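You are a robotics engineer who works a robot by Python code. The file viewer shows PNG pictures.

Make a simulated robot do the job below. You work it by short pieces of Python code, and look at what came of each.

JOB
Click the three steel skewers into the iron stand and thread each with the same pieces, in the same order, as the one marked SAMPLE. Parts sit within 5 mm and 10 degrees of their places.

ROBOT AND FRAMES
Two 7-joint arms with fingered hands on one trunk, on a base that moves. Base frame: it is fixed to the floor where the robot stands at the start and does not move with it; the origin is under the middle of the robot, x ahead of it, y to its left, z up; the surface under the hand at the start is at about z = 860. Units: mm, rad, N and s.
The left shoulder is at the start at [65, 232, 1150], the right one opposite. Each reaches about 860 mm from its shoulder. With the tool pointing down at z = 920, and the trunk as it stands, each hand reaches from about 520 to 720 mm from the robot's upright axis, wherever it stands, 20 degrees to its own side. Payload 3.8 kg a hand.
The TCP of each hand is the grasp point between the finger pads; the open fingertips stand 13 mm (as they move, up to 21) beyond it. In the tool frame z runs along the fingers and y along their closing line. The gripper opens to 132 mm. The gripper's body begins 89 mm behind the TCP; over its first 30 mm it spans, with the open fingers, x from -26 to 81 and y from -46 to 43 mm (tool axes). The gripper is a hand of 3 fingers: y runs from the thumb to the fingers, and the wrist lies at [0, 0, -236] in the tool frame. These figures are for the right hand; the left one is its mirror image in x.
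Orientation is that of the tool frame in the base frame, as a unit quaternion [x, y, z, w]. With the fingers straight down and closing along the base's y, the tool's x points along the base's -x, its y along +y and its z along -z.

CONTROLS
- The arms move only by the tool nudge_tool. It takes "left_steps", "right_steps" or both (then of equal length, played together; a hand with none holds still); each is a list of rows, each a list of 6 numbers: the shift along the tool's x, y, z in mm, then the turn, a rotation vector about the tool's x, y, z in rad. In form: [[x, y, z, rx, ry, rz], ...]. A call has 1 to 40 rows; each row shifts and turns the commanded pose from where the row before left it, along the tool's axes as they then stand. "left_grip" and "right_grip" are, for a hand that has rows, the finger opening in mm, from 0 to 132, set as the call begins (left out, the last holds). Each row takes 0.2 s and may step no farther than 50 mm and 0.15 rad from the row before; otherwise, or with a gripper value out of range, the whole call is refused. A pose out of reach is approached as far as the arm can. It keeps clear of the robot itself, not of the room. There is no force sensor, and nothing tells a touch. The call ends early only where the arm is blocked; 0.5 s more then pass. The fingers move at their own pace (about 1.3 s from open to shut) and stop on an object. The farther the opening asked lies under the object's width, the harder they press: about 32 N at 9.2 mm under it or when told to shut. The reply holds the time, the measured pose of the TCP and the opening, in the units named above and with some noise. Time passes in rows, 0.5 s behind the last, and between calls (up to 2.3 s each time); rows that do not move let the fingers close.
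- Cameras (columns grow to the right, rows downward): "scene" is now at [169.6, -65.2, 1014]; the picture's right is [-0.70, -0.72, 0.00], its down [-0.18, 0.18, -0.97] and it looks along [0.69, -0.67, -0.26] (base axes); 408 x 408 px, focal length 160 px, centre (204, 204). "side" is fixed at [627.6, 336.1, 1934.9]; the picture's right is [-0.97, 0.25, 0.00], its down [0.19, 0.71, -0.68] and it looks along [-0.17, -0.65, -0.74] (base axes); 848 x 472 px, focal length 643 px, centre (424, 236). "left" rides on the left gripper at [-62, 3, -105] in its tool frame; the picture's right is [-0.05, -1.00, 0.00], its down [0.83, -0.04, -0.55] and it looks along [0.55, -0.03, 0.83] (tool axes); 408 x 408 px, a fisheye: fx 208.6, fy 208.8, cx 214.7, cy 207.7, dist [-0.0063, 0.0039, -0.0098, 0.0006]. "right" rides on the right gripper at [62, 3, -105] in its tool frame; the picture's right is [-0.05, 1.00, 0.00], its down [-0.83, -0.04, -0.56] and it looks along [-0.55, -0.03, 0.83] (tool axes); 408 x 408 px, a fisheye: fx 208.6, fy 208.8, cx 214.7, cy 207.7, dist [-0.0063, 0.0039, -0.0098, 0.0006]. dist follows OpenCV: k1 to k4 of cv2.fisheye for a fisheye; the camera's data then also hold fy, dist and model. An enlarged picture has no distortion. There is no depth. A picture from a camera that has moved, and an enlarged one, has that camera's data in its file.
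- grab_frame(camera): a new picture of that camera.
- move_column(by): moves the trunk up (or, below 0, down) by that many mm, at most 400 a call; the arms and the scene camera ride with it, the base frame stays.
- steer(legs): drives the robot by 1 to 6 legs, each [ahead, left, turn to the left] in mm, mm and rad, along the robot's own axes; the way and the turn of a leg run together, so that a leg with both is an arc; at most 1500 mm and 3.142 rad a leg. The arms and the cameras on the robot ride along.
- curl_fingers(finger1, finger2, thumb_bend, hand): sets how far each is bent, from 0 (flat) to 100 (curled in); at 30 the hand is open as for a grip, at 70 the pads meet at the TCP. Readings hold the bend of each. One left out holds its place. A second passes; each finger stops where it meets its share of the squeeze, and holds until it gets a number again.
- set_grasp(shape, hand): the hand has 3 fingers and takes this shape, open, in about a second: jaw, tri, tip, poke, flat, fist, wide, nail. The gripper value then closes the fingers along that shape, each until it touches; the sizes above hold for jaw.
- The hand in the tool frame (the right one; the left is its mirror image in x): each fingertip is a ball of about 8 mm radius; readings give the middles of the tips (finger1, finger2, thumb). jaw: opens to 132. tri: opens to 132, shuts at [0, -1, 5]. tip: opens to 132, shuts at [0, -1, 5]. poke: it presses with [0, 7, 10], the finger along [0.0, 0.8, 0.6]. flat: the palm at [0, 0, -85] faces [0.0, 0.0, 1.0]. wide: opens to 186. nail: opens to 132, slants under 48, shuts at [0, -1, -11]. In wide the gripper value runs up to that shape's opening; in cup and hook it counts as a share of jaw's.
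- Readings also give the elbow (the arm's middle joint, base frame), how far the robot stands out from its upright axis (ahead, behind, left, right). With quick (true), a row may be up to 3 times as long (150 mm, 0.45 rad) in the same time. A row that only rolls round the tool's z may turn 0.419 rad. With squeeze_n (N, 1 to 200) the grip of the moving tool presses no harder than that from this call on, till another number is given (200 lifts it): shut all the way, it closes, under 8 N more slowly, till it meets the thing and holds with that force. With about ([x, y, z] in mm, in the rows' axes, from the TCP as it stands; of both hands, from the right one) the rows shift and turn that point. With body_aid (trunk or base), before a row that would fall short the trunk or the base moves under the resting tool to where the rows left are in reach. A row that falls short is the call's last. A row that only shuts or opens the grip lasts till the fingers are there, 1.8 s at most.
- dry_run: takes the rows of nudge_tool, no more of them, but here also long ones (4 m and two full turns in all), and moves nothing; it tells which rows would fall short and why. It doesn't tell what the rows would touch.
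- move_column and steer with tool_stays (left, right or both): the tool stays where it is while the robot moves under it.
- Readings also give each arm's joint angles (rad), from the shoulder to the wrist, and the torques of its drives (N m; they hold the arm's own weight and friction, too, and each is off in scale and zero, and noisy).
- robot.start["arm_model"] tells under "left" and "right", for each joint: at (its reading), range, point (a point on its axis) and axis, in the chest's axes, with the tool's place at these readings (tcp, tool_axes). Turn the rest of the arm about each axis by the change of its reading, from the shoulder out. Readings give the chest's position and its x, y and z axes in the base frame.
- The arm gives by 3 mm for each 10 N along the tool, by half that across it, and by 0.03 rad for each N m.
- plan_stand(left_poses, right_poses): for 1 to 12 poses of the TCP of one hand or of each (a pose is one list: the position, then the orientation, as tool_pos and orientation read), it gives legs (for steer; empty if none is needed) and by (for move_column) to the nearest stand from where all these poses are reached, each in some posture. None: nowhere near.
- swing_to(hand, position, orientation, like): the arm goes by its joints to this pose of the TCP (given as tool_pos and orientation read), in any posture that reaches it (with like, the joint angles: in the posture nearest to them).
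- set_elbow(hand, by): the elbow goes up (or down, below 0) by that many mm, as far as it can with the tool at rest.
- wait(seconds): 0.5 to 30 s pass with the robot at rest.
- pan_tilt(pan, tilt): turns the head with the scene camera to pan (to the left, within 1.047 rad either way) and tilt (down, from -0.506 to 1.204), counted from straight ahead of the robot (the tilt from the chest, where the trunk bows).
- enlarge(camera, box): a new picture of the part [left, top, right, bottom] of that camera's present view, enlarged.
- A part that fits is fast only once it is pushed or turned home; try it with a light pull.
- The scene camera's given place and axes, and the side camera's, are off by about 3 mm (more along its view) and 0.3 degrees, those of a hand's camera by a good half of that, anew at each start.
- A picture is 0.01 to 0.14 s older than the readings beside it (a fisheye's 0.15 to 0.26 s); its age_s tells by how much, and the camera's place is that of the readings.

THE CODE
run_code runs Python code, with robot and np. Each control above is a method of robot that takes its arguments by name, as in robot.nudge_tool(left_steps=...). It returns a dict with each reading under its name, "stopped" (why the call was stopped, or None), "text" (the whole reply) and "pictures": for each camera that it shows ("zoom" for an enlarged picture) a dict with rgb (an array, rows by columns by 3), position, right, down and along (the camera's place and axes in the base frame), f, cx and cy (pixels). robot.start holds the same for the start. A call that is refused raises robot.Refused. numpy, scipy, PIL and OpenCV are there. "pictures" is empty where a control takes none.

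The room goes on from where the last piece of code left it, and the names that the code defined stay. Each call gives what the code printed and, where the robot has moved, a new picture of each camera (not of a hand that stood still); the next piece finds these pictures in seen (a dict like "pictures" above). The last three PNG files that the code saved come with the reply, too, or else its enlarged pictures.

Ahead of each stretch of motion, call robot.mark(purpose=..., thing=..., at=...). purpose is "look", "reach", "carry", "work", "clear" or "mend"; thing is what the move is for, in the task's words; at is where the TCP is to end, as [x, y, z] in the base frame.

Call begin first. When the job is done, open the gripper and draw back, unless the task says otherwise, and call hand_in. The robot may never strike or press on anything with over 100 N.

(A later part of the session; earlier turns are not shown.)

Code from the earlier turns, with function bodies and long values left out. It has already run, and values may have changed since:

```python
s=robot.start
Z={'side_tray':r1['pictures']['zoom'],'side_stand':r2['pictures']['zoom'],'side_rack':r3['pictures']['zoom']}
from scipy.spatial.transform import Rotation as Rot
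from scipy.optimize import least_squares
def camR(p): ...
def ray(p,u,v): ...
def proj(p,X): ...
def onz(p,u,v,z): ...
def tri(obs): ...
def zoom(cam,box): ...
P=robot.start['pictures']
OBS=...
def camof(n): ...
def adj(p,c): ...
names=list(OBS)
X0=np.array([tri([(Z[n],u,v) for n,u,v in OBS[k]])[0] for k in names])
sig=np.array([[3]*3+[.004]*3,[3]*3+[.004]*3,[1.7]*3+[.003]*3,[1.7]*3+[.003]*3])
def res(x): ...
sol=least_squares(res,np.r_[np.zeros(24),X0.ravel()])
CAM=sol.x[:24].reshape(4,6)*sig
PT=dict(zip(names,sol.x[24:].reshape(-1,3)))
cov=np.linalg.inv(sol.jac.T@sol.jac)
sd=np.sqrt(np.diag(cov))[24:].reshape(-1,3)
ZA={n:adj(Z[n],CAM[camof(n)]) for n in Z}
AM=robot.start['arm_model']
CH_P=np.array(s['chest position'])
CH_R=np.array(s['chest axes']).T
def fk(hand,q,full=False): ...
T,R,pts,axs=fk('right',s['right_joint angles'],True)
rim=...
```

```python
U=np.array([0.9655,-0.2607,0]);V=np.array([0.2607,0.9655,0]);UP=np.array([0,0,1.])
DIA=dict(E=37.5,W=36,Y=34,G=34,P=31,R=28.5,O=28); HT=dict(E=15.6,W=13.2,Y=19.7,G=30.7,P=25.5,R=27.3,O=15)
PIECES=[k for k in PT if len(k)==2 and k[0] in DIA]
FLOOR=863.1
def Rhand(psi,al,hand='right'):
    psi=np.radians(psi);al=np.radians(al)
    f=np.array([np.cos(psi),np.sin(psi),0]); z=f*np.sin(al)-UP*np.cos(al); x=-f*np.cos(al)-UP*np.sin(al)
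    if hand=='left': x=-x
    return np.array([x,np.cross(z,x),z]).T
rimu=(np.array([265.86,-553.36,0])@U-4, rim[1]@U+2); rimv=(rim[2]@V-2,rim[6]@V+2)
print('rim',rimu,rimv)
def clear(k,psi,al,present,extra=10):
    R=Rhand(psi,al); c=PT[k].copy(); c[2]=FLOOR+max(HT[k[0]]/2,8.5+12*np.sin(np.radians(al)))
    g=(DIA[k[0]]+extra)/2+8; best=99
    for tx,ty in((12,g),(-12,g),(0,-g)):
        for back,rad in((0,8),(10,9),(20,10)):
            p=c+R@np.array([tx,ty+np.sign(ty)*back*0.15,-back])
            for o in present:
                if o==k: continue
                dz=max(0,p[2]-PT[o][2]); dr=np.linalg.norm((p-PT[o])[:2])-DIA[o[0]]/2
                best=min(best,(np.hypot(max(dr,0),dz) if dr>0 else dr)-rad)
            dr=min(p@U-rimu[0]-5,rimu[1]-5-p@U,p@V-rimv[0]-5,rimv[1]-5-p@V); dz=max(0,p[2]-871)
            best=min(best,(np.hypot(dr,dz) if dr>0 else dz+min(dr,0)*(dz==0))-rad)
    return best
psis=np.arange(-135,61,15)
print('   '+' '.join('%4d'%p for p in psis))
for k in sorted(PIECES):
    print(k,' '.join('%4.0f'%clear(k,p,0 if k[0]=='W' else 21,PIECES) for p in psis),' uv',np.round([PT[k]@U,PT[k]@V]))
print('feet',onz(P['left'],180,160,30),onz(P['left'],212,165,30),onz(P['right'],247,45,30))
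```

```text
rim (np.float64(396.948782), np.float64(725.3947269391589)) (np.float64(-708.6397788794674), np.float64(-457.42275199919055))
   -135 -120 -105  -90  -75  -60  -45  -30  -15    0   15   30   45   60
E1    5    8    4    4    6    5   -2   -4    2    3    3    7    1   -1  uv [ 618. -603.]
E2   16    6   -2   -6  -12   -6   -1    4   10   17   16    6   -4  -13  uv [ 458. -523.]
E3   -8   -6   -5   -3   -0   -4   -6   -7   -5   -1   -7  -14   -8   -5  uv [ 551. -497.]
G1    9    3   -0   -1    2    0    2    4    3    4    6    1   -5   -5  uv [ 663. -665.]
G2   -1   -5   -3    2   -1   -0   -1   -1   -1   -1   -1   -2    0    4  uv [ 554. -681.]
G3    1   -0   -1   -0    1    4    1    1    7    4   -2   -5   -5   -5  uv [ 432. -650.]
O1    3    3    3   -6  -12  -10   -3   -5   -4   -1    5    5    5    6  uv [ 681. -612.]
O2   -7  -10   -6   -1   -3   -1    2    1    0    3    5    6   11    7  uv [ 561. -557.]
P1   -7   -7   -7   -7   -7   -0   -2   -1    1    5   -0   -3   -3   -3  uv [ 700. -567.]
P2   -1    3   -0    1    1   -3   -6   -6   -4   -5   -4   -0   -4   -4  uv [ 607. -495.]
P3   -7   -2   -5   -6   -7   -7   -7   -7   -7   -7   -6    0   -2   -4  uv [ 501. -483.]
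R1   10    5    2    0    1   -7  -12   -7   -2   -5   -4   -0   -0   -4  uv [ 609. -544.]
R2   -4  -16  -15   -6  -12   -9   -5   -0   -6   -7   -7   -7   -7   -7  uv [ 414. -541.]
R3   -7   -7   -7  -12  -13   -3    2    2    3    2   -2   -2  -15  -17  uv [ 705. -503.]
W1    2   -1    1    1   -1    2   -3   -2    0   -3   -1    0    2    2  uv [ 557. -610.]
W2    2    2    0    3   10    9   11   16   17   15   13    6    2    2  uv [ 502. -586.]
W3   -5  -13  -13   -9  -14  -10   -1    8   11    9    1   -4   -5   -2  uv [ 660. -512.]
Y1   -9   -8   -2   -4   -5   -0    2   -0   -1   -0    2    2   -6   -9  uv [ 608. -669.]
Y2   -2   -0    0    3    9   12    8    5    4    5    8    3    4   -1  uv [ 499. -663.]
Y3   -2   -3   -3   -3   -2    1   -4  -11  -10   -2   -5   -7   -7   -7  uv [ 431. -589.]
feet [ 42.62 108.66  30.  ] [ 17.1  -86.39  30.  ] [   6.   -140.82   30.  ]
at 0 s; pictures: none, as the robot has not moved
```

```python
def ik(hand,T,R,q0,base=(0,0,0),qref=None,wref=0.02):
    m=AM[hand]; rg=np.array(m['range']); Rb=Rot.from_euler('z',base[2]).as_matrix(); b=np.array([base[0],base[1],base[3] if len(base)>3 else 0])
    Tl=Rb.T@(np.array(T)-b); Rl=Rb.T@R; q=np.array(q0,float).copy()
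    for it in range(150):
        t,r,pts,axs=fk(hand,q,True)
        e=np.r_[(Tl-t)/300,Rot.from_matrix(Rl@r.T).as_rotvec()]
        J=np.r_[np.cross(axs,t-pts).T/300,axs.T]
        Ji=J.T@np.linalg.inv(J@J.T+1e-3*np.eye(6))
        dq=Ji@e
        mid=rg.mean(1); hw=(rg[:,1]-rg[:,0])/2
        g=-((q-mid)/hw)**7*0.1
        if it<120: dq+=(np.eye(7)-Ji@J)@g
        n=np.abs(dq).max()
        if n>0.25: dq*=0.25/n
        q=np.clip(q+dq,rg[:,0]+.01,rg[:,1]-.01)
        if it>25 and np.linalg.norm(e)<1e-3 and n<3e-3: break
    t,r,pts,axs=fk(hand,q,True)
    err=np.linalg.norm(Tl-t)+300*np.linalg.norm(Rot.from_matrix(Rl@r.T).as_rotvec())
    return q,err,pts@Rb.T+b,np.min(np.minimum(q-rg[:,0],rg[:,1]-q))
hd=np.arctan2(U[1],U[0])
b0=30*U-190*V; base=(b0[0],b0[1],hd); print(base)
qR=s['right_joint angles'];qL=s['left_joint angles']
for k in ['S1','S3','E2','G3','R3','G1']:
  for z in ([920,1100] if k[0]=='S' else [878]):
    for psi in (-105,-60,-15,30):
        q,e,pts,mg=ik('right',[*PT[k][:2],z],Rhand(psi,21),qR,base); print(k,z,psi,q,'err %.0f mg %.2f'%(e,mg),pts[3].round())
print('left')
for k,psi in [('baseA',-36),('baseC',-36),('S3',-50),('S1',-36)]:
    for q0 in (qL,[0.87,2.13,0,2.2,0.83,1.66,-2.35],[0.87,2.13,0,2.2,0.83,-1.66,-2.35]):
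        q,e,pts,mg=ik('left',[*PT[k][:2],900],Rhand(psi,21,'left'),q0,base); print(k,psi,q,'err %.0f mg %.2f'%(e,mg),pts[3].round())
for k in('baseA','baseC'):
    q,e,pts,mg=ik('right',[*PT[k][:2],900],Rhand(-36,21),qR,base); print('right',k,q,'err %.0f mg %.2f'%(e,mg),pts[3].round())
```

```text
(np.float64(-20.567999999999994), np.float64(-191.266), np.float64(-0.2637263147782063))
S1 920 -105 [-0.1   2.56  0.2   2.02  0.29  0.41  2.99] err 529 mg 0.01 [  42. -640. 1356.]
S1 920 -60 [-0.09  2.56  0.33  2.1  -0.31  0.24  2.99] err 472 mg 0.01 [  42. -637. 1359.]
S1 920 -15 [-1.14  2.56  1.68  2.06 -1.81  1.43  2.99] err 204 mg 0.01 [ 132. -679. 1219.]
S1 920 30 [-1.06  2.56  1.51  2.01 -1.64  0.99  2.3 ] err 147 mg 0.01 [ 132. -676. 1229.]
S1 1100 -105 [ 0.21  2.56  0.29  1.85 -0.09  0.83  2.99] err 467 mg 0.01 [  -9. -622. 1383.]
S1 1100 -60 [-0.01  2.56  0.77  1.84 -0.79  1.04  2.99] err 285 mg 0.01 [  27. -622. 1375.]
S1 1100 -15 [-0.6   2.56  1.54  1.84 -1.28  1.41  2.99] err 186 mg 0.01 [ 102. -646. 1315.]
S1 1100 30 [-0.65  2.56  1.52  1.81 -1.13  1.21  2.04] err 101 mg 0.01 [ 107. -649. 1307.]
S3 920 -105 [-0.18  2.56  0.07  2.04  0.07  0.42  2.99] err 341 mg 0.01 [  52. -647. 1345.]
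S3 920 -60 [-1.14  2.56  1.6   2.03 -1.74  1.54  2.99] err 236 mg 0.01 [ 133. -680. 1216.]
S3 920 -15 [-0.79  2.49  1.12  2.18 -1.71  1.    2.99] err 0 mg 0.01 [ 104. -677. 1269.]
S3 920 30 [-0.6   2.42  0.83  2.1  -1.31  0.67  1.81] err 0 mg 0.15 [  74. -684. 1286.]
S3 1100 -105 [ 0.17  2.56  0.19  1.88 -0.33  0.94  2.99] err 293 mg 0.01 [  -1. -627. 1378.]
S3 1100 -60 [ 0.    2.56  0.65  1.91 -0.92  1.18  2.99] err 113 mg 0.01 [  26. -624. 1374.]
S3 1100 -15 [-0.19  2.47  0.96  1.99 -1.12  1.21  2.61] err 0 mg 0.09 [  41. -648. 1349.]
S3 1100 30 [-0.23  2.36  0.92  1.91 -0.9   1.13  1.61] err 0 mg 0.21 [  25. -676. 1325.]
E2 878 -105 [-0.35  2.56 -0.08  2.07 -0.03  0.32  2.99] err 283 mg 0.01 [  70. -660. 1322.]
E2 878 -60 [-1.14  2.28  1.38  2.16 -1.89  1.32  2.99] err 198 mg 0.01 [  53. -722. 1220.]
E2 878 -15 [ 0.65  1.6  -0.37  2.31 -1.92  1.28  2.55] err 0 mg 0.20 [ -28. -762. 1122.]
E2 878 30 [ 0.73  1.79 -0.57  2.15 -1.46  0.93  1.45] err 0 mg 0.37 [ -41. -756. 1179.]
G3 878 -105 [ 0.71  0.76  0.21  2.13 -2.77  2.    2.99] err 307 mg 0.01 [  58. -670.  911.]
G3 878 -60 [ 0.56  1.93 -0.48  2.21 -1.86  1.13  2.99] err 59 mg 0.01 [ -57. -746. 1218.]
G3 878 -15 [ 0.95  2.1  -1.05  2.18 -1.6   0.66  2.14] err 0 mg 0.33 [ -87. -726. 1258.]
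G3 878 30 [ 1.14  2.05 -1.24  1.95 -1.01  0.76  0.79] err 0 mg 0.52 [ -84. -734. 1241.]
R3 878 -105 [-0.77  2.56  0.12  1.28 -0.34  0.71  2.99] err 429 mg 0.01 [ 108. -681. 1257.]
R3 878 -60 [-1.14  2.56  1.3   1.07 -1.54  1.15  2.98] err 261 mg 0.01 [ 132. -683. 1208.]
R3 878 -15 [-1.14  2.56  1.24  1.1  -1.29  0.88  2.03] err 160 mg 0.01 [ 131. -683. 1206.]
R3 878 30 [-1.14  2.56  1.13  0.84 -0.69  0.96  0.78] err 198 mg 0.01 [ 130. -685. 1204.]
G1 878 -105 [-1.12  2.56  0.81  0.74 -1.04  1.2   2.99] err 187 mg 0.01 [ 126. -689. 1200.]
G1 878 -60 [-1.14  2.56  1.07  0.99 -1.31  0.98  2.63] err 65 mg 0.01 [ 130. -686. 1202.]
G1 878 -15 [-1.07  2.56  0.81  1.   -0.75  0.75  1.48] err 10 mg 0.01 [ 127. -686. 1210.]
G1 878 30 [ 1.27  1.14 -0.54  0.84 -1.65  1.46  0.66] err 0 mg 0.55 [ 129. -720. 1075.]
left
baseA -36 [ 1.79  1.41 -1.48  2.25 -1.83  1.1   2.54] err 0 mg 0.27 [ 361.  210. 1191.]
baseA -36 [-0.58  2.56  0.75  2.11 -1.57  0.63 -2.99] err 236 mg 0.01 [ 322.  149. 1300.]
baseA -36 [-0.73  2.49  0.94  2.1   1.51 -0.75 -0.63] err 0 mg 0.07 [ 329.  166. 1275.]
baseC -36 [ 1.96  1.17 -1.65  1.86 -1.7   1.01  2.4 ] err 0 mg 0.60 [ 400.  137. 1204.]
baseC -36 [-1.1   2.56  1.37  1.7  -1.57  0.91 -2.99] err 379 mg 0.01 [ 357.  154. 1219.]
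baseC -36 [-1.11  2.56  1.39  1.69  1.56 -0.94 -0.85] err 85 mg 0.01 [ 358.  155. 1217.]
S3 -50 [ 2.53  0.17 -2.03  1.5  -1.23  0.68  2.67] err 0 mg 0.33 [ 313. -185. 1290.]
S3 -50 [-0.91  2.56  1.46  1.97 -1.82  1.02 -2.99] err 640 mg 0.01 [ 347.  146. 1257.]
S3 -50 [-0.98  2.56  1.55  1.97  1.32 -1.16 -0.09] err 597 mg 0.01 [ 351.  148. 1246.]
S1 -36 [ 2.92  0.14 -2.56  1.97 -0.5   0.11  2.36] err 18 mg 0.01 [ 231. -177. 1376.]
S1 -36 [-0.95  2.56  1.41  2.04 -1.8   1.06 -2.99] err 395 mg 0.01 [ 350.  148. 1248.]
S1 -36 [-1.06  2.56  1.54  2.04  1.31 -1.19 -0.1 ] err 341 mg 0.01 [ 355.  151. 1230.]
right baseA [-0.19  2.56  0.49  2.01 -0.24  0.06  2.99] err 795 mg 0.01 [  56. -638. 1351.]
right baseC [-0.36  2.56  0.39  1.88 -0.26  0.05  2.99] err 829 mg 0.01 [  78. -651. 1327.]
at 0 s; pictures: none, as the robot has not moved
```

```python
def ik(hand,T,R,q0,base=(0,0,0),w=0.02):
    m=AM[hand]; rg=np.array(m['range']); Rb=Rot.from_euler('z',base[2]).as_matrix(); b=np.array([base[0],base[1],base[3] if len(base)>3 else 0])
    Tl=Rb.T@(np.array(T)-b); Rl=Rb.T@R; q0=np.clip(np.array(q0,float),rg[:,0]+.02,rg[:,1]-.02)
    mid=rg.mean(1); hw=(rg[:,1]-rg[:,0])/2
    def f(q):
        t,r=fk(hand,q)
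        return np.r_[(t-Tl)/300,Rot.from_matrix(r@Rl.T).as_rotvec(),w*0.3*(q-q0),w*((q-mid)/hw)**6]
    def jac(q):
        t,r,pts,axs=fk(hand,q,True)
        return np.r_[np.cross(axs,t-pts).T/300,axs.T,w*0.3*np.eye(7),np.diag(w*6*((q-mid)/hw)**5/hw)]
    q=least_squares(f,q0,jac,bounds=(rg[:,0],rg[:,1]),max_nfev=40).x
    t,r,pts,axs=fk(hand,q,True)
    err=np.linalg.norm(Tl-t)+300*np.linalg.norm(Rot.from_matrix(Rl@r.T).as_rotvec())
    return q,err,pts@Rb.T+b,np.min(np.minimum(q-rg[:,0],rg[:,1]-q))
import time; t0=time.time()
for base in [(0,0,0),(-20,-100,0),(-20,-100,hd),(-20,-190,hd)]:
  print('BASE',base)
  for k,z in [('baseA',900),('baseC',900),('S1',920),('S1',1100),('S3',920),('R2',878),('G3',878),('R3',878),('G1',878)]:
    o=''
    for psi in (-45,-15,15,45):
        q,e,pts,mg=ik('right',[*PT[k][:2],z],Rhand(psi,21),qR,base); o+=' | %d: e%3.0f mg%.2f j4 %.2f j7 %.2f ez%4.0f'%(psi,e,mg,q[3],q[6],pts[3][2])
    print('%-5s %4d'%(k,z),o)
print(time.time()-t0)
```

```text
BASE (0, 0, 0)
baseA  900  | -45: e213 mg0.00 j4 1.76 j7 3.00 ez1264 | -15: e 92 mg0.00 j4 1.96 j7 3.00 ez1212 | 15: e  0 mg0.35 j4 2.15 j7 2.65 ez1062 | 45: e  0 mg0.42 j4 2.09 j7 2.03 ez1074
baseC  900  | -45: e157 mg0.00 j4 1.58 j7 3.00 ez1210 | -15: e 56 mg0.00 j4 1.82 j7 2.98 ez1210 | 15: e  0 mg0.55 j4 1.86 j7 2.35 ez1079 | 45: e  0 mg0.64 j4 1.77 j7 1.69 ez1078
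S1     920  | -45: e 78 mg0.00 j4 2.16 j7 3.00 ez1364 | -15: e  1 mg0.07 j4 2.33 j7 2.93 ez1254 | 15: e  0 mg0.18 j4 2.33 j7 2.19 ez1259 | 45: e  0 mg0.31 j4 2.20 j7 1.33 ez1251
S1    1100  | -45: e  5 mg0.00 j4 2.09 j7 3.00 ez1389 | -15: e  0 mg0.35 j4 2.16 j7 2.59 ez1316 | 15: e  0 mg0.38 j4 2.13 j7 1.98 ez1276 | 45: e  0 mg0.44 j4 1.98 j7 1.45 ez1204
S3     920  | -45: e  1 mg0.00 j4 2.29 j7 3.00 ez1261 | -15: e  0 mg0.26 j4 2.24 j7 2.28 ez1298 | 15: e  0 mg0.27 j4 2.12 j7 1.33 ez1291 | 45: e  0 mg0.34 j4 1.94 j7 0.54 ez1280
R2     878  | -45: e  0 mg0.15 j4 2.10 j7 2.48 ez1323 | -15: e  0 mg0.15 j4 1.99 j7 1.23 ez1311 | 15: e  0 mg0.20 j4 1.81 j7 0.37 ez1291 | 45: e  0 mg0.31 j4 1.61 j7 -0.21 ez1277
G3     878  | -45: e  0 mg0.27 j4 1.68 j7 1.63 ez1296 | -15: e  0 mg0.31 j4 1.52 j7 0.67 ez1277 | 15: e  0 mg0.42 j4 1.28 j7 -0.07 ez1259 | 45: e  0 mg0.56 j4 0.98 j7 -0.54 ez1223
R3     878  | -45: e  0 mg0.76 j4 1.05 j7 2.23 ez1107 | -15: e  0 mg0.82 j4 0.97 j7 1.55 ez1106 | 15: e  0 mg0.60 j4 0.64 j7 0.77 ez1101 | 45: e 30 mg0.17 j4 0.21 j7 0.02 ez1114
G1     878  | -45: e  1 mg0.33 j4 0.36 j7 1.56 ez1110 | -15: e 21 mg0.17 j4 0.21 j7 0.85 ez1111 | 15: e 63 mg0.16 j4 0.20 j7 0.29 ez1111 | 45: e111 mg0.16 j4 0.19 j7 -0.20 ez1113
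BASE (-20, -100, 0)
baseA  900  | -45: e299 mg0.00 j4 1.78 j7 3.00 ez1244 | -15: e193 mg0.00 j4 1.99 j7 3.00 ez1213 | 15: e  0 mg0.27 j4 1.93 j7 2.73 ez1057 | 45: e  0 mg0.58 j4 1.91 j7 2.16 ez1076
baseC  900  | -45: e252 mg0.00 j4 1.65 j7 3.00 ez1213 | -15: e160 mg0.00 j4 1.87 j7 3.00 ez1211 | 15: e  0 mg0.51 j4 1.70 j7 2.46 ez1078 | 45: e  0 mg0.64 j4 1.64 j7 1.83 ez1080
S1     920  | -45: e135 mg0.00 j4 2.04 j7 3.00 ez1345 | -15: e 41 mg0.00 j4 2.22 j7 3.00 ez1342 | 15: e  0 mg0.13 j4 2.38 j7 2.49 ez1089 | 45: e  0 mg0.23 j4 2.28 j7 1.81 ez1105
S1    1100  | -45: e 75 mg0.00 j4 1.94 j7 3.00 ez1383 | -15: e  0 mg0.16 j4 2.09 j7 2.84 ez1349 | 15: e  0 mg0.29 j4 2.09 j7 2.22 ez1327 | 45: e  0 mg0.33 j4 2.00 j7 1.52 ez1315
S3     920  | -45: e 51 mg0.00 j4 2.23 j7 3.00 ez1372 | -15: e  1 mg0.12 j4 2.39 j7 2.75 ez1284 | 15: e  0 mg0.20 j4 2.32 j7 1.90 ez1293 | 45: e  0 mg0.34 j4 2.17 j7 1.01 ez1278
R2     878  | -45: e  1 mg0.12 j4 2.40 j7 2.88 ez1242 | -15: e  0 mg0.12 j4 2.32 j7 2.14 ez1318 | 15: e  0 mg0.14 j4 2.17 j7 0.91 ez1305 | 45: e  0 mg0.22 j4 2.00 j7 0.20 ez1288
G3     878  | -45: e  0 mg0.17 j4 2.05 j7 2.42 ez1322 | -15: e  0 mg0.18 j4 1.94 j7 1.23 ez1305 | 15: e  0 mg0.23 j4 1.76 j7 0.37 ez1286 | 45: e  0 mg0.34 j4 1.55 j7 -0.22 ez1272
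R3     878  | -45: e  0 mg0.48 j4 1.33 j7 2.52 ez1089 | -15: e  0 mg0.80 j4 1.31 j7 1.92 ez1106 | 15: e  0 mg0.77 j4 1.14 j7 1.19 ez1099 | 45: e  0 mg0.58 j4 0.81 j7 0.46 ez1097
G1     878  | -45: e  0 mg0.85 j4 1.12 j7 2.15 ez1129 | -15: e  0 mg0.89 j4 1.00 j7 1.43 ez1124 | 15: e  0 mg0.62 j4 0.66 j7 0.65 ez1106 | 45: e 28 mg0.17 j4 0.21 j7 -0.10 ez1113
BASE (-20, -100, np.float64(-0.2637263147782063))
baseA  900  | -45: e375 mg0.00 j4 1.95 j7 3.00 ez1230 | -15: e295 mg0.00 j4 2.15 j7 3.00 ez1214 | 15: e  0 mg0.42 j4 1.66 j7 2.58 ez1075 | 45: e  0 mg0.64 j4 1.63 j7 1.98 ez1084
baseC  900  | -45: e355 mg0.00 j4 1.85 j7 3.00 ez1214 | -15: e  0 mg0.23 j4 1.29 j7 2.77 ez1068 | 15: e  0 mg0.61 j4 1.37 j7 2.29 ez1094 | 45: e  0 mg0.68 j4 1.30 j7 1.64 ez1089
S1     920  | -45: e151 mg0.00 j4 1.85 j7 3.00 ez1244 | -15: e  1 mg0.05 j4 2.17 j7 2.96 ez1063 | 15: e  0 mg0.34 j4 2.17 j7 2.39 ez1088 | 45: e  0 mg0.45 j4 2.07 j7 1.72 ez1084
S1    1100  | -45: e103 mg0.00 j4 1.80 j7 3.00 ez1333 | -15: e 21 mg0.00 j4 1.89 j7 2.78 ez1301 | 15: e  1 mg0.03 j4 1.84 j7 2.14 ez1315 | 45: e  1 mg0.05 j4 1.74 j7 1.44 ez1307
S3     920  | -45: e 47 mg0.00 j4 1.98 j7 3.00 ez1325 | -15: e  0 mg0.23 j4 2.10 j7 2.68 ez1280 | 15: e  0 mg0.38 j4 2.13 j7 1.94 ez1112 | 45: e  0 mg0.53 j4 1.98 j7 1.26 ez1107
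R2     878  | -45: e  1 mg0.04 j4 2.24 j7 2.97 ez1229 | -15: e  0 mg0.32 j4 2.20 j7 2.25 ez1269 | 15: e  0 mg0.45 j4 2.06 j7 1.25 ez1263 | 45: e  0 mg0.56 j4 1.88 j7 0.51 ez1238
G3     878  | -45: e  0 mg0.46 j4 1.93 j7 2.54 ez1255 | -15: e  0 mg0.46 j4 1.85 j7 1.62 ez1262 | 15: e  0 mg0.53 j4 1.67 j7 0.74 ez1244 | 45: e  0 mg0.78 j4 1.42 j7 0.31 ez1157
R3     878  | -45: e 83 mg0.00 j4 1.19 j7 2.55 ez1203 | -15: e 64 mg0.00 j4 1.11 j7 1.82 ez1201 | 15: e  0 mg0.70 j4 0.78 j7 1.06 ez1090 | 45: e 14 mg0.19 j4 0.22 j7 0.22 ez1114
G1     878  | -45: e  0 mg0.75 j4 0.83 j7 2.04 ez1099 | -15: e  0 mg0.66 j4 0.70 j7 1.34 ez1097 | 15: e 15 mg0.19 j4 0.22 j7 0.50 ez1113 | 45: e 62 mg0.16 j4 0.20 j7 -0.02 ez1115
BASE (-20, -190, np.float64(-0.2637263147782063))
baseA  900  | -45: e463 mg0.00 j4 2.01 j7 3.00 ez1239 | -15: e385 mg0.00 j4 2.19 j7 3.00 ez1221 | 15: e343 mg0.00 j4 2.22 j7 2.64 ez1215 | 45: e  0 mg0.66 j4 1.44 j7 2.06 ez1095
baseC  900  | -45: e439 mg0.00 j4 1.91 j7 3.00 ez1222 | -15: e371 mg0.00 j4 2.09 j7 3.00 ez1213 | 15: e  0 mg0.62 j4 1.18 j7 2.36 ez1102 | 45: e  0 mg0.69 j4 1.14 j7 1.73 ez1098
S1     920  | -45: e231 mg0.00 j4 1.93 j7 3.00 ez1255 | -15: e127 mg0.00 j4 2.16 j7 3.00 ez1219 | 15: e 84 mg0.00 j4 2.17 j7 2.55 ez1217 | 45: e  0 mg0.43 j4 2.08 j7 1.97 ez1085
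S1    1100  | -45: e188 mg0.00 j4 1.87 j7 3.00 ez1340 | -15: e100 mg0.00 j4 2.03 j7 2.93 ez1310 | 15: e 61 mg0.00 j4 1.97 j7 2.36 ez1304 | 45: e 45 mg0.00 j4 1.87 j7 1.71 ez1296
S3     920  | -45: e107 mg0.00 j4 1.98 j7 3.00 ez1311 | -15: e  1 mg0.14 j4 2.31 j7 2.87 ez1071 | 15: e  0 mg0.24 j4 2.28 j7 2.25 ez1091 | 45: e  0 mg0.36 j4 2.15 j7 1.57 ez1091
R2     878  | -45: e 60 mg0.00 j4 2.28 j7 3.00 ez1358 | -15: e  1 mg0.10 j4 2.41 j7 2.66 ez1239 | 15: e  0 mg0.19 j4 2.32 j7 1.79 ez1267 | 45: e  0 mg0.38 j4 2.14 j7 1.07 ez1108
G3     878  | -45: e  1 mg0.10 j4 2.23 j7 2.91 ez1244 | -15: e  0 mg0.35 j4 2.16 j7 2.13 ez1277 | 15: e  0 mg0.44 j4 2.02 j7 1.12 ez1267 | 45: e  0 mg0.54 j4 1.83 j7 0.40 ez1243
R3     878  | -45: e 89 mg0.00 j4 1.41 j7 2.80 ez1205 | -15: e 60 mg0.00 j4 1.33 j7 2.14 ez1204 | 15: e  0 mg0.71 j4 1.17 j7 1.42 ez1079 | 45: e  0 mg0.60 j4 0.88 j7 0.69 ez1086
G1     878  | -45: e  0 mg0.61 j4 1.27 j7 2.39 ez1086 | -15: e  0 mg0.75 j4 1.23 j7 1.75 ez1089 | 15: e  0 mg0.69 j4 1.02 j7 1.03 ez1087 | 45: e  0 mg0.52 j4 0.57 j7 0.26 ez1100
1.9329919815063477
at 0 s; pictures: none, as the robot has not moved
```

```python
ST={'right':dict(p=np.array(s['right_tool_pos']),psi=0.,al=0.),'left':dict(p=np.array(s['left_tool_pos']),psi=0.,al=0.)}
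LAST=dict(s)
def fdir(psi): return np.array([np.cos(np.radians(psi)),np.sin(np.radians(psi)),0])
def dense(wps):
    """wps: list of (pos,psi,al,blend radius,speed mm/row up to it). returns dense [x,y,z,psi,al,v]"""
    W=[np.r_[w[0],w[1],w[2]].astype(float) for w in wps]; out=[np.r_[W[0],wps[1][4]]]; cur=W[0]
    def line(a,b,v):
        n=max(2,int(np.linalg.norm((b-a)*[1,1,1,5,5])/0.5))
        for t in np.linspace(0,1,n)[1:]: out.append(np.r_[a+(b-a)*t,v])
    for i in range(1,len(W)):
        v=wps[i][4]
        if i==len(W)-1 or wps[i][3]==0: line(cur,W[i],v); cur=W[i]; continue
        l1=np.linalg.norm((W[i]-W[i-1])[:3]); l2=np.linalg.norm((W[i+1]-W[i])[:3]); r=wps[i][3]
        r1=min(r,np.linalg.norm((W[i]-cur)[:3])); r2=min(r,l2*(1 if i+1==len(W)-1 or wps[i+1][3]==0 else max(0.5,1-wps[i+1][3]/l2)))
        a=W[i]+(W[i-1]-W[i])*r1/l1; b=W[i]+(W[i+1]-W[i])*r2/l2
        line(cur,a,v)
        for t in np.linspace(0,1,int(2*(r1+r2))+3)[1:]: out.append(np.r_[(1-t)**2*a+2*t*(1-t)*W[i]+t*t*b,v+(wps[i+1][4]-v)*t])
        cur=b
    return np.array(out)
def timed(D,acc=14.,n=None):
    d=np.diff(D[:,:5],axis=0); ds=np.maximum(np.linalg.norm(d[:,:3],axis=1),np.radians(np.hypot(d[:,3],d[:,4]))*330)
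    keep=np.r_[True,ds>1e-6]; D=D[keep]; ds=ds[ds>1e-6]; v=D[:,5].copy(); v[0]=min(v[0],2.); v[-1]=min(v[-1],1.5)
    for i in range(1,len(v)): v[i]=min(v[i],np.sqrt(v[i-1]**2+2*acc*ds[i-1]))
    for i in range(len(v)-2,-1,-1): v[i]=min(v[i],np.sqrt(v[i+1]**2+2*acc*ds[i]))
    t=np.r_[0,np.cumsum(ds/((v[1:]+v[:-1])/2))]; N=n or max(1,int(np.ceil(t[-1])))
    tt=np.linspace(0,t[-1],N+1)
    return np.array([np.interp(tt,t,D[:,j]) for j in range(5)]).T
def plan(wps,hand='right',n=None,start=None):
    st=start or ST[hand]
    return timed(dense([(st['p'],st['psi'],st['al'],0,45)]+list(wps)),n=n)
def torows(Q):
    rows=[]
    for a,b in zip(Q[:-1],Q[1:]):
        Ra=Rhand(a[3],a[4]);Rb=Rhand(b[3],b[4])
        rows.append([float(x) for x in np.r_[Ra.T@(b[:3]-a[:3]),Rot.from_matrix(Ra.T@Rb).as_rotvec()]])
    return rows
def report(r,hand='right'):
    st=ST[hand]; Rm=Rot.from_quat(r[hand+'_orientation']).as_matrix()
    print('t %.1f'%r['time'],'stop',r['stopped'],'pos',r[hand+'_tool_pos'],'err',np.array(r[hand+'_tool_pos'])-st['p'],'rot',np.degrees(Rot.from_matrix(Rm@Rhand(st['psi'],st['al']).T).as_rotvec()),'gap',r[hand+'_finger_gap'])
    print('   q',r[hand+'_joint angles'],'elbow',r[hand+'_elbow'],'tips',r[hand+'_fingertips'])
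def go(Q,grip=None,QL=None,pre=0,post=0,**kw):
    global LAST
    rows=[[0.]*6]*pre+torows(Q)+[[0.]*6]*post; a=dict(right_steps=rows,**kw)
    if grip is not None: a['right_grip']=float(grip)
    if QL is not None: a['left_steps']=torows(QL)
    r=robot.nudge_tool(**a); LAST=r
    ST['right']=dict(p=Q[-1,:3].copy(),psi=Q[-1,3],al=Q[-1,4])
    if QL is not None: ST['left']=dict(p=QL[-1,:3].copy(),psi=QL[-1,3],al=QL[-1,4])
    print(len(rows),'rows',end=' '); report(r)
    if r['stopped']: print(r['text'][:600])
    return r
def mark(purpose,thing,at): robot.mark(purpose=purpose,thing=thing,at=[float(round(x,1)) for x in at])
def tcp_for(c,psi,al,tz=9,yc=2): return np.array(c)-Rhand(psi,al)@np.array([0,yc,tz])
AL=21
gA=tcp_for([*PT['baseA'][:2],884.8+13],15,AL)
preA=gA-40*fdir(15)+35*UP
Q=plan([(preA-25*fdir(15)+50*UP,13,19,60,45),(preA,15,AL,0,30)])
QL=plan([([400,130,1106.6],0,0,0,45)],'left',n=len(Q)-1)
print(Q.round(0)); 
Q2=plan([(gA,15,AL,0,15)],start=dict(p=preA,psi=15,al=AL))
print(robot.dry_run(right_steps=torows(Q),left_steps=torows(QL))['text'])
print(robot.dry_run(right_steps=torows(Q)+torows(Q2))['text'])
print('left wall',onz(P['left'],25,130,0),onz(P['left'],30,215,0))
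```

```text
[[ 298. -324. 1103.    0.    0.]
 [ 302. -317. 1099.    0.    1.]
 [ 313. -302. 1090.    2.    2.]
 [ 329. -277. 1074.    3.    5.]
 [ 350. -245. 1054.    6.    8.]
 [ 371. -214. 1034.    8.   12.]
 [ 393. -182. 1014.   10.   15.]
 [ 412. -158.  991.   12.   18.]
 [ 429. -144.  966.   14.   20.]
 [ 438. -139.  948.   15.   21.]
 [ 441. -138.  941.   15.   21.]]
every row is in reach
left fingertips at the last pose, as now bent (base frame): [[412.0, 204.0, 1101.0], [388.0, 204.0, 1101.0], [401.0, 55.0, 1102.0]]
right fingertips at the last pose, as now bent (base frame): [[413.0, -69.0, 932.0], [434.0, -63.0, 940.0], [462.0, -210.0, 937.0]]
right hand would fall short: row 12, 13, 14, 15 (row 12: the arm would meet the other arm; short by 3.0 mm and 0.0 rad; the last pose is in reach with the trunk moved by -50.0 mm; with body_aid the robot looks for a place from which the rows are in reach)
right fingertips at the last pose, as now bent (base frame): [[451.0, -59.0, 897.0], [473.0, -53.0, 905.0], [500.0, -200.0, 902.0]]
left wall [ 342.9 1404.6    0. ] [-495.71 1735.58    0.  ]
at 0 s; pictures: scene, side
```

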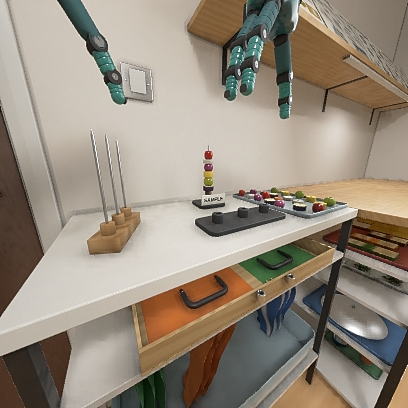

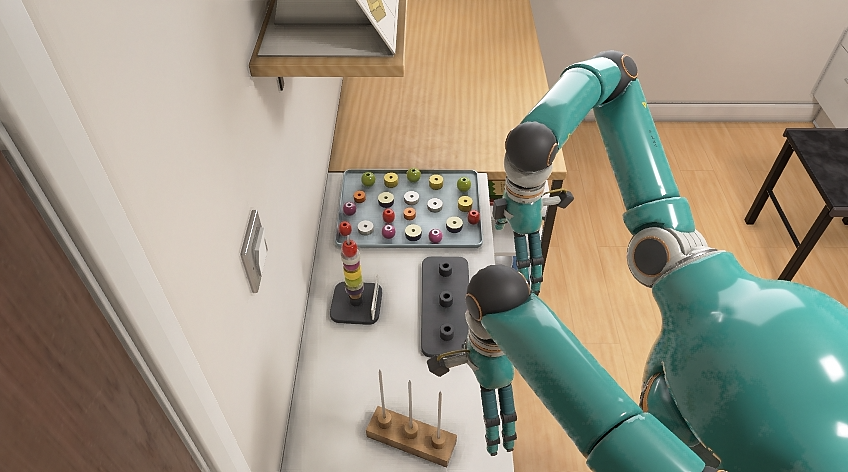

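```python
gS3=tcp_for([*PT['S3'][:2],891.6+13],15,AL)
Q3=plan([(gA+45*UP,15,AL,15,15),(gS3+45*UP,15,AL,20,45),(gS3,15,AL,0,15)],start=dict(p=gA,psi=15,al=AL))
rr=torows(Q)+torows(Q2)+torows(Q3); ll=torows(QL); ll+=[[0.]*6]*(len(rr)-len(ll))
print(len(rr),robot.dry_run(right_steps=rr,left_steps=ll)['text'])
```

```text
31 right hand would fall short: row 13, 14, 15 (row 13: joint 1, 2 at its end (1 is at the shoulder); short by 12.0 mm and 0.0 rad; another posture of the arm reaches the last pose; with body_aid the robot looks for a place from which the rows are in reach)
left fingertips at the last pose, as now bent (base frame): [[412.0, 204.0, 1101.0], [388.0, 204.0, 1101.0], [401.0, 55.0, 1102.0]]
right fingertips at the last pose, as now bent (base frame): [[333.0, -430.0, 904.0], [354.0, -425.0, 912.0], [382.0, -571.0, 909.0]]
at 0 s; pictures: scene, side
```

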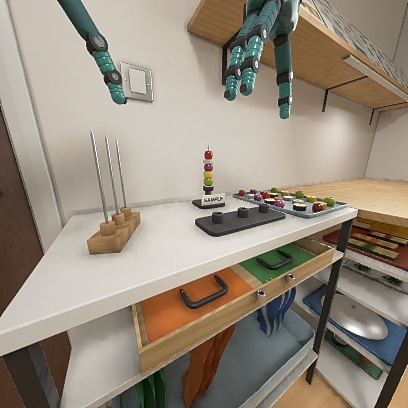

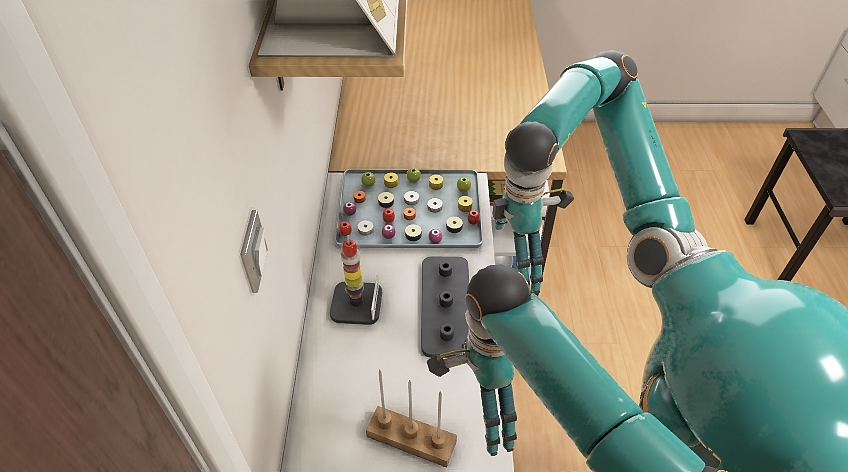

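```python
def swivel(hand,T,R,q0,base=(0,0,0),step=0.04,n=60,sgn=1):
    q,e,pts,mg=ik(hand,T,R,q0,base,w=0.001); out=[]; prev=None
    rg=np.array(AM[hand]['range'])
    for i in range(n):
        t,r,p,axs=fk(hand,q,True); J=np.r_[np.cross(axs,t-p).T/300,axs.T]; nv=np.linalg.svd(J)[2][-1]
        if prev is None:
            dz=(fk(hand,q+nv*1e-3,True)[2][3][2]-p[3][2]); nv=nv*np.sign(dz)*sgn
        elif nv@prev<0: nv=-nv
        prev=nv; q,e,pts,mg=ik(hand,T,R,q+nv*step,base,w=0.0005); out.append((q,pts[3],mg,e))
        if mg<0.02: break
    return out
for q,el,mg,e in swivel('right',ST['right']['p'],Rhand(0,0),qR,sgn=-1,step=0.15,n=14): print(q,el.round(),round(mg,2))
print('at preA')
qa=ik('right',preA,Rhand(15,AL),[1.3,1.0,-0.3,2.1,-1.8,1.2,2.5])[0]
for sg in(1,-1):
    for q,el,mg,e in swivel('right',preA,Rhand(15,AL),qa,sgn=sg,step=0.2,n=8): print(q,el.round(),round(mg,2))
    print()
print(qa)
for t in np.linspace(0,1,9):
    T,R,pts,_=fk('right',np.array(qR)*(1-t)+qa*t,True); print(T.round(),R[:,2],R[:,1],pts[3].round())
```

```text
[ 0.85  2.22 -0.03  2.2  -0.8   1.59  2.28] [  59. -502. 1312.] 0.32
[ 0.85  2.22 -0.03  2.2  -0.8   1.59  2.28] [  59. -502. 1313.] 0.32
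[ 0.85  2.23 -0.03  2.2  -0.79  1.59  2.28] [  59. -501. 1313.] 0.32
[ 0.85  2.22 -0.03  2.2  -0.8   1.59  2.28] [  59. -502. 1312.] 0.32
[ 0.85  2.22 -0.03  2.2  -0.8   1.59  2.28] [  59. -502. 1313.] 0.32
[ 0.85  2.23 -0.03  2.2  -0.79  1.59  2.28] [  59. -501. 1313.] 0.32
[ 0.85  2.22 -0.03  2.2  -0.8   1.59  2.28] [  60. -502. 1312.] 0.32
[ 0.85  2.22 -0.03  2.2  -0.8   1.59  2.28] [  59. -502. 1312.] 0.32
[ 0.85  2.22 -0.03  2.2  -0.8   1.59  2.28] [  59. -501. 1313.] 0.32
[ 0.85  2.23 -0.03  2.2  -0.79  1.59  2.28] [  59. -501. 1313.] 0.32
[ 0.85  2.22 -0.03  2.2  -0.8   1.59  2.28] [  59. -502. 1312.] 0.32
[ 0.85  2.22 -0.03  2.2  -0.8   1.59  2.28] [  59. -502. 1313.] 0.32
[ 0.85  2.23 -0.03  2.2  -0.79  1.59  2.28] [  59. -501. 1313.] 0.32
[ 0.85  2.22 -0.03  2.2  -0.8   1.59  2.28] [  60. -502. 1312.] 0.32
at preA
[ 1.53  1.16 -0.95  2.31 -1.85  1.57  2.78] [ 308. -452. 1124.] 0.2
[ 1.58  1.18 -1.01  2.31 -1.84  1.53  2.79] [ 307. -453. 1135.] 0.2
[ 1.62  1.2  -1.06  2.32 -1.83  1.5   2.8 ] [ 306. -454. 1144.] 0.2
[ 1.66  1.21 -1.1   2.32 -1.82  1.47  2.81] [ 305. -454. 1154.] 0.19
[ 1.65  1.21 -1.1   2.32 -1.82  1.47  2.81] [ 306. -454. 1153.] 0.19
[ 1.69  1.22 -1.14  2.32 -1.82  1.44  2.82] [ 305. -454. 1160.] 0.18
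[ 1.73  1.23 -1.19  2.32 -1.81  1.41  2.82] [ 304. -454. 1170.] 0.18
[ 1.77  1.24 -1.24  2.32 -1.8   1.39  2.83] [ 303. -453. 1178.] 0.17

[ 1.43  1.09 -0.81  2.31 -1.89  1.67  2.75] [ 310. -447. 1092.] 0.21
[ 1.38  1.06 -0.76  2.31 -1.9   1.72  2.73] [ 310. -443. 1078.] 0.21
[ 1.35  1.03 -0.72  2.3  -1.92  1.75  2.72] [ 311. -440. 1068.] 0.21
[ 1.36  1.04 -0.72  2.3  -1.91  1.75  2.72] [ 311. -441. 1070.] 0.21
[ 1.35  1.03 -0.71  2.3  -1.92  1.76  2.72] [ 311. -439. 1067.] 0.21
[ 1.34  1.02 -0.7   2.3  -1.92  1.77  2.72] [ 311. -438. 1063.] 0.21
[ 1.32  1.01 -0.68  2.3  -1.93  1.79  2.71] [ 311. -436. 1058.] 0.21
[ 1.32  1.   -0.67  2.3  -1.94  1.8   2.7 ] [ 311. -435. 1054.] 0.2

[ 1.46  1.11 -0.85  2.31 -1.87  1.64  2.76]
[ 297. -323. 1102.] [ 0. -0. -1.] [ 0.  1. -0.] [  72. -515. 1293.]
[ 319. -330. 1077.] [ 0.03  0.02 -1.  ] [0.02 1.   0.02] [  92. -531. 1259.]
[ 342. -327. 1050.] [ 0.06  0.03 -1.  ] [0.02 1.   0.04] [ 117. -541. 1227.]
[ 364. -315. 1024.] [ 0.1   0.04 -0.99] [0.01 1.   0.04] [ 146. -543. 1196.]
[ 386. -294. 1000.] [ 0.13  0.05 -0.99] [-0.02  1.    0.05] [ 178. -538. 1169.]
[ 406. -265.  979.] [ 0.17  0.05 -0.98] [-0.07  1.    0.04] [ 212. -526. 1145.]
[ 423. -228.  962.] [ 0.22  0.06 -0.97] [-0.12  0.99  0.03] [ 246. -506. 1126.]
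[ 435. -186.  949.] [ 0.28  0.07 -0.96] [-0.19  0.98  0.02] [ 279. -480. 1111.]
[ 442. -138.  941.] [ 0.35  0.09 -0.93] [-0.26  0.97  0.  ] [ 309. -449. 1102.]
at 0 s; pictures: none, as the robot has not moved
```

```python
PS=18
gA=tcp_for([*PT['baseA'][:2],884.8+13],PS,AL)
preA=gA-40*fdir(PS)+35*UP
QL=plan([([400,130,1106.6],0,0,0,45)],'left')
Q=plan([([342,-322,1050],2,4,0,45)],n=len(QL)-1)
mark('reach','first steel skewer',preA)
r=go(Q,grip=38,QL=QL)
qa=ik('right',preA,Rhand(PS,AL),[1.45,1.1,-0.85,2.3,-1.87,1.6,2.7])[0]
for t in np.linspace(0,1,5):
    T,R,pts,_=fk('right',np.array(r['right_joint angles'])*(1-t)+qa*t,True); print(T.round(),R[:,2],pts[3].round())
```

```text
8 rows t 2.2 stop None pos [341.0, -321.4, 1050.7] err [-1.   0.6  0.7] rot [-0.18  0.21 -0.29] gap 34.3
   q [0.545, 2.155, 0.124, 2.218, -0.983, 1.421, 2.3] elbow [92.8, -508.4, 1298.7] tips [[11.8, 21.3, 4.1], [-12.3, 21.7, 4.0], [0.3, -23.0, 1.9]]
[ 341. -321. 1050.] [ 0.07 -0.   -1.  ] [  92. -508. 1299.]
[ 366. -330. 1012.] [ 0.13  0.06 -0.99] [ 112. -541. 1228.]
[ 398. -296.  974.] [ 0.17  0.1  -0.98] [ 163. -544. 1164.]
[ 426. -228.  948.] [ 0.24  0.11 -0.97] [ 233. -515. 1123.]
[ 442. -140.  941.] [ 0.34  0.11 -0.93] [ 304. -456. 1112.]
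at 2 s; pictures: scene, right, left, side
```

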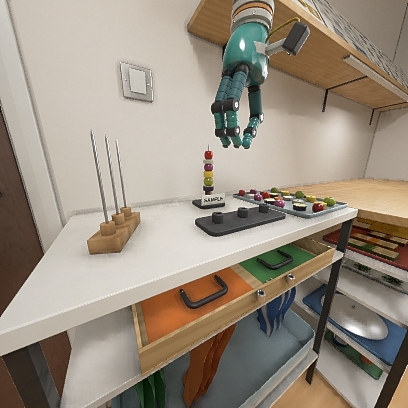

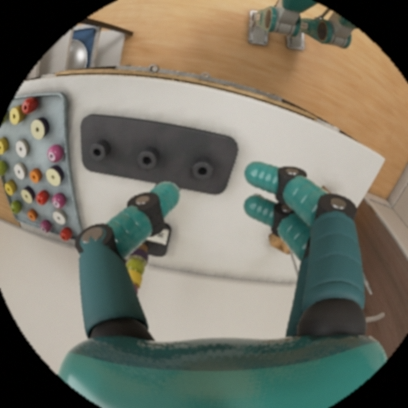

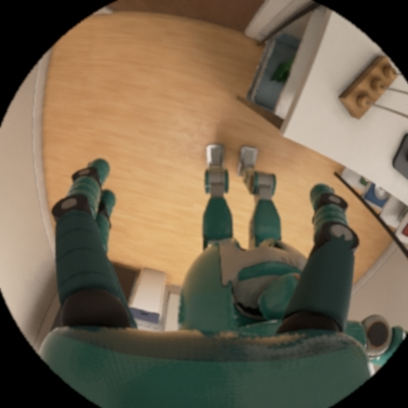

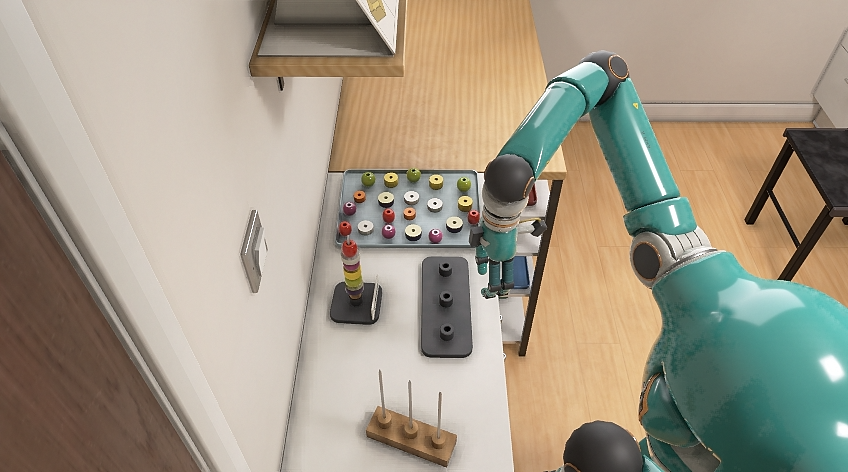

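```python
print(r['text'])
Z1={}
Z1['sc_f']=zoom('scene',[185,55,285,155])
Z1['r_f']=zoom('right',[110,110,330,300])
Z1['side_f']=zoom('side',[440,225,581,304])
Z1['r_full']=seen['right']
```

```text
time: 2.2
left_tool_pos: [400.2, 129.1, 1105.3]
left_orientation: [0.0, 1.0, 0.0, 0.0]
left_finger_gap: 131.9
left_shape: jaw
left_bend: [30.0, 30.0, 30.0]
left_fingertips: [[-11.7, 73.8, 4.9], [12.1, 74.5, 4.6], [-0.1, -75.2, 4.3]]
left_joint angles: [2.485, 1.194, -1.592, 1.946, -0.969, 1.562, -0.34]
left_joint torques: [8.96, 0.16, 7.93, -3.11, -0.08, 0.05, 0.06]
left_elbow: [276.1, 405.6, 1328.6]
right_tool_pos: [341.0, -321.4, 1050.7]
right_orientation: [-0.015, 0.999, -0.001, 0.033]
right_finger_gap: 34.3
right_shape: jaw
right_bend: [62.0, 62.0, 59.0]
right_fingertips: [[11.8, 21.3, 4.1], [-12.3, 21.7, 4.0], [0.3, -23.0, 1.9]]
right_joint angles: [0.545, 2.155, 0.124, 2.218, -0.983, 1.421, 2.3]
right_joint torques: [5.29, 8.72, 4.79, -3.02, -0.06, 0.01, -0.1]
right_elbow: [92.8, -508.4, 1298.7]
left joints allow a turn about the tool's z of: [2.793, -3.491]
right joints allow a turn about the tool's z of: [0.873, -5.411]
trunk travel left (down, up): [-425.0, 57.0]
robot x, y, heading: [2.5, 1.7, 0.001]
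stands out: [487.0, 280.0, 470.0, 588.0]
chest position: [22.2, 0.5, 1126.9]
chest axes: [[0.9394, 0.0, -0.3427], [0.0, 1.0, -0.0001], [0.3427, 0.0001, 0.9394]]
head pan, tilt: [-0.773, 0.258]
at 2 s; pictures: 033_zoom.png, 034_zoom.png, 035_zoom.png
```

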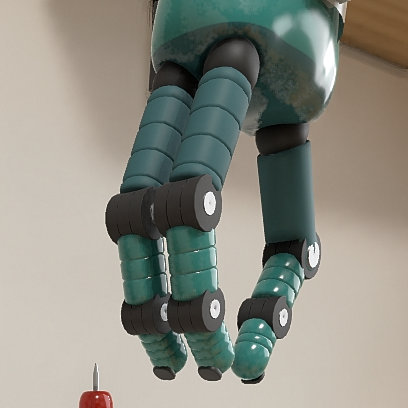

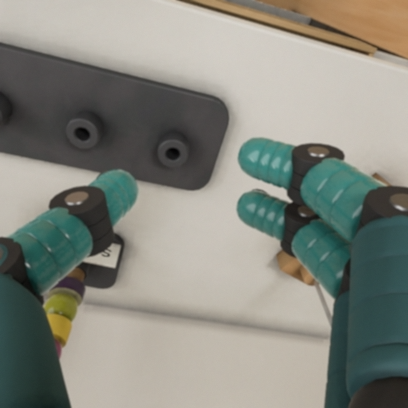

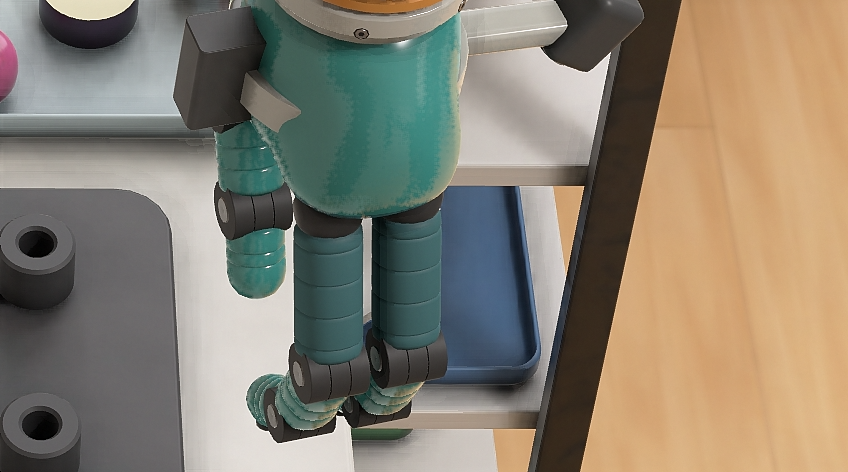

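```python
Z1['sc_b']=zoom('scene',[210,0,310,100])
Z1['side_b']=zoom('side',[440,190,581,269])
def pose(r,hand='right'): return np.array(r[hand+'_tool_pos']),Rot.from_quat(r[hand+'_orientation']).as_matrix()
def toolf(X,r=None):
    p,R=pose(r or LAST); return (np.array(X)-p)@R
def A_(n,Zs): 
    c=camof(n); return adj(Zs[n],CAM[c]) if c<2 else Zs[n]
for k,o in {'f1 dist cap':[('sc_f',214,309),('r_f',318,151)],'f1 mid cap':[('sc_f',210,204),('r_f',403,203)],'th dist cap':[('sc_f',283,318),('r_f',77,199)],'th mid cap':[('sc_f',314,254),('r_f',0,258)],'f1 tip':[('sc_f',213,352),('r_f',262,160)],'th tip':[('sc_f',252,358),('r_f',116,192)],'f2 tip':[('sc_f',168,354),('r_f',257,208),('side_f',268,398)]}.items():
    X,e=tri([(A_(n,Z1),u,v) for n,u,v in o]); print(k,toolf(X),e)
p,R=pose(LAST); print(toolf(Z1['r_f']['position']),camR(Z1['r_f']).T@R)
for t in LAST['right_fingertips']:
    X=p+R@np.array(t); print([proj(A_(n,Z1),X).round() for n in('sc_f','r_f','side_f')])
```

```text
f1 dist cap [18.9  40.95 -9.48] [1.91 1.91]
f1 mid cap [ 19.27  49.51 -42.25] [1.72 1.72]
th dist cap [  6.66 -37.65 -14.57] [0.43 0.43]
th mid cap [  9.56 -49.37 -43.58] [2.57 2.57]
f1 tip [10.4  26.23  4.27] [2.1 2.1]
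th tip [ -1.98 -29.47   3.47] [0.11 0.11]
f2 tip [-13.05  24.35   4.5 ] [1.93 2.64 2.15]
[  60.38    3.71 -105.52] [[-0.05  1.   -0.  ]
 [-0.83 -0.04 -0.55]
 [-0.55 -0.03  0.83]]
[array([218., 350.]), array([246., 153.]), array([350., 378.])]
[array([170., 350.]), array([244., 207.]), array([274., 394.])]
[array([250., 353.]), array([131., 188.]), array([262., 267.])]
at 2 s; pictures: 036_zoom.png, 037_zoom.png
```

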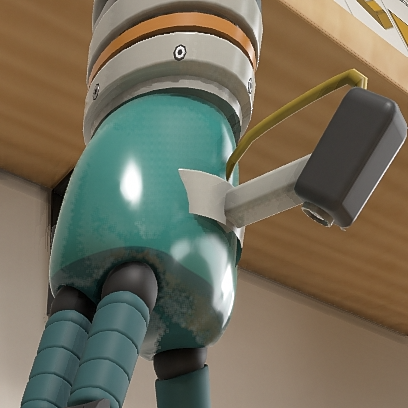

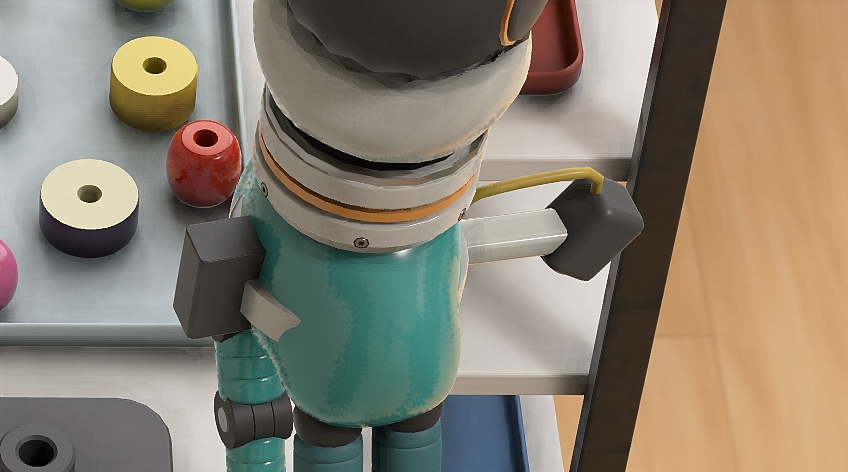

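```python
p,R=pose(LAST); cs=A_('side_b',Z1); cc=A_('sc_b',Z1)
def fbox(x):
    xo,xi,yb,yf,zt,zb=x
    pts=[(xo,yb,zt),(xi,yb,zt),(xo,yf,zt),(xi,yf,zt),(xo,yb,zb),(xo,yf,zb),(xi,yf,zb)]
    uv=[(186,226),(246,215),(203,262),(264,251),(174,306),(187,339),(248,328)]
    return np.r_[(proj(cs,p+np.array(pts)@R.T)-uv).ravel(),(yb+yf)*0.3]
so=least_squares(fbox,[-45,-28,-10,10,-130,-100]); print(so.x,np.abs(so.fun).max())
xo,xi,yb,yf,zt,zb=so.x
print(proj(cc,p+np.array([(xo,yf,zt),(xo,yf,zb),(xi,yf,zb)])@R.T))
p0,R0=pose(s); c0=ZA['side_trayR']
print(proj(c0,p0+np.array([(xo,yb,zt),(xi,yb,zt),(xo,yf,zt),(xi,yf,zt),(xo,yb,zb),(xo,yf,zb),(xi,yf,zb)])@R0.T).round())
Z1['sc_b2']=zoom('scene',[205,25,255,95])
```

```text
[ -46.61  -29.33   -6.55    6.55 -132.65 -101.82] 1.5612287823348083
[[ 50.94 227.96]
 [ 45.33 316.08]
 [ 78.22 304.63]]
[[677. 193.]
 [740. 181.]
 [693. 227.]
 [757. 215.]
 [667. 276.]
 [683. 311.]
 [746. 299.]]
at 2 s; pictures: 038_zoom.png
```

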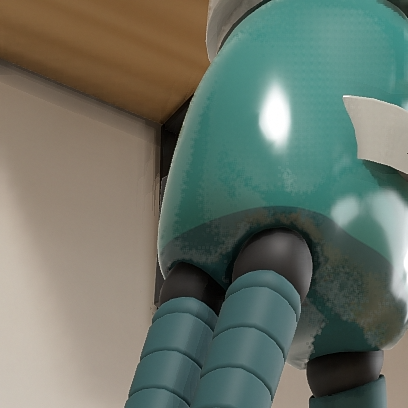

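```python
g=robot.grab_frame(camera='right'); print({k:g[k] for k in g if k.startswith('right_') or k=='time'})
Z1['r_t1']=zoom('right',[232,150,312,230])
Z1['r_t2']=zoom('right',[115,170,195,250])
for n in('r_t1','r_t2'):
    c=Z1[n]; print({a:b for a,b in c.items() if a in('f','cx','cy','position')},[proj(c,p+R@np.array(t)).round() for t in LAST['right_fingertips']])
```

```text
{}
{'position': array([ 273.7, -319.4, 1152. ]), 'f': 936.1, 'cx': -78.1, 'cy': 293.6} [array([ 81., 125.]), array([ 77., 286.]), array([-257.,  229.])]
{'position': array([ 273.7, -319.4, 1152. ]), 'f': 944.3, 'cx': 497.1, 'cy': 192.2} [array([658.,  23.]), array([653., 184.]), array([316., 128.])]
at 2 s; pictures: 040_zoom.png, 041_zoom.png
```

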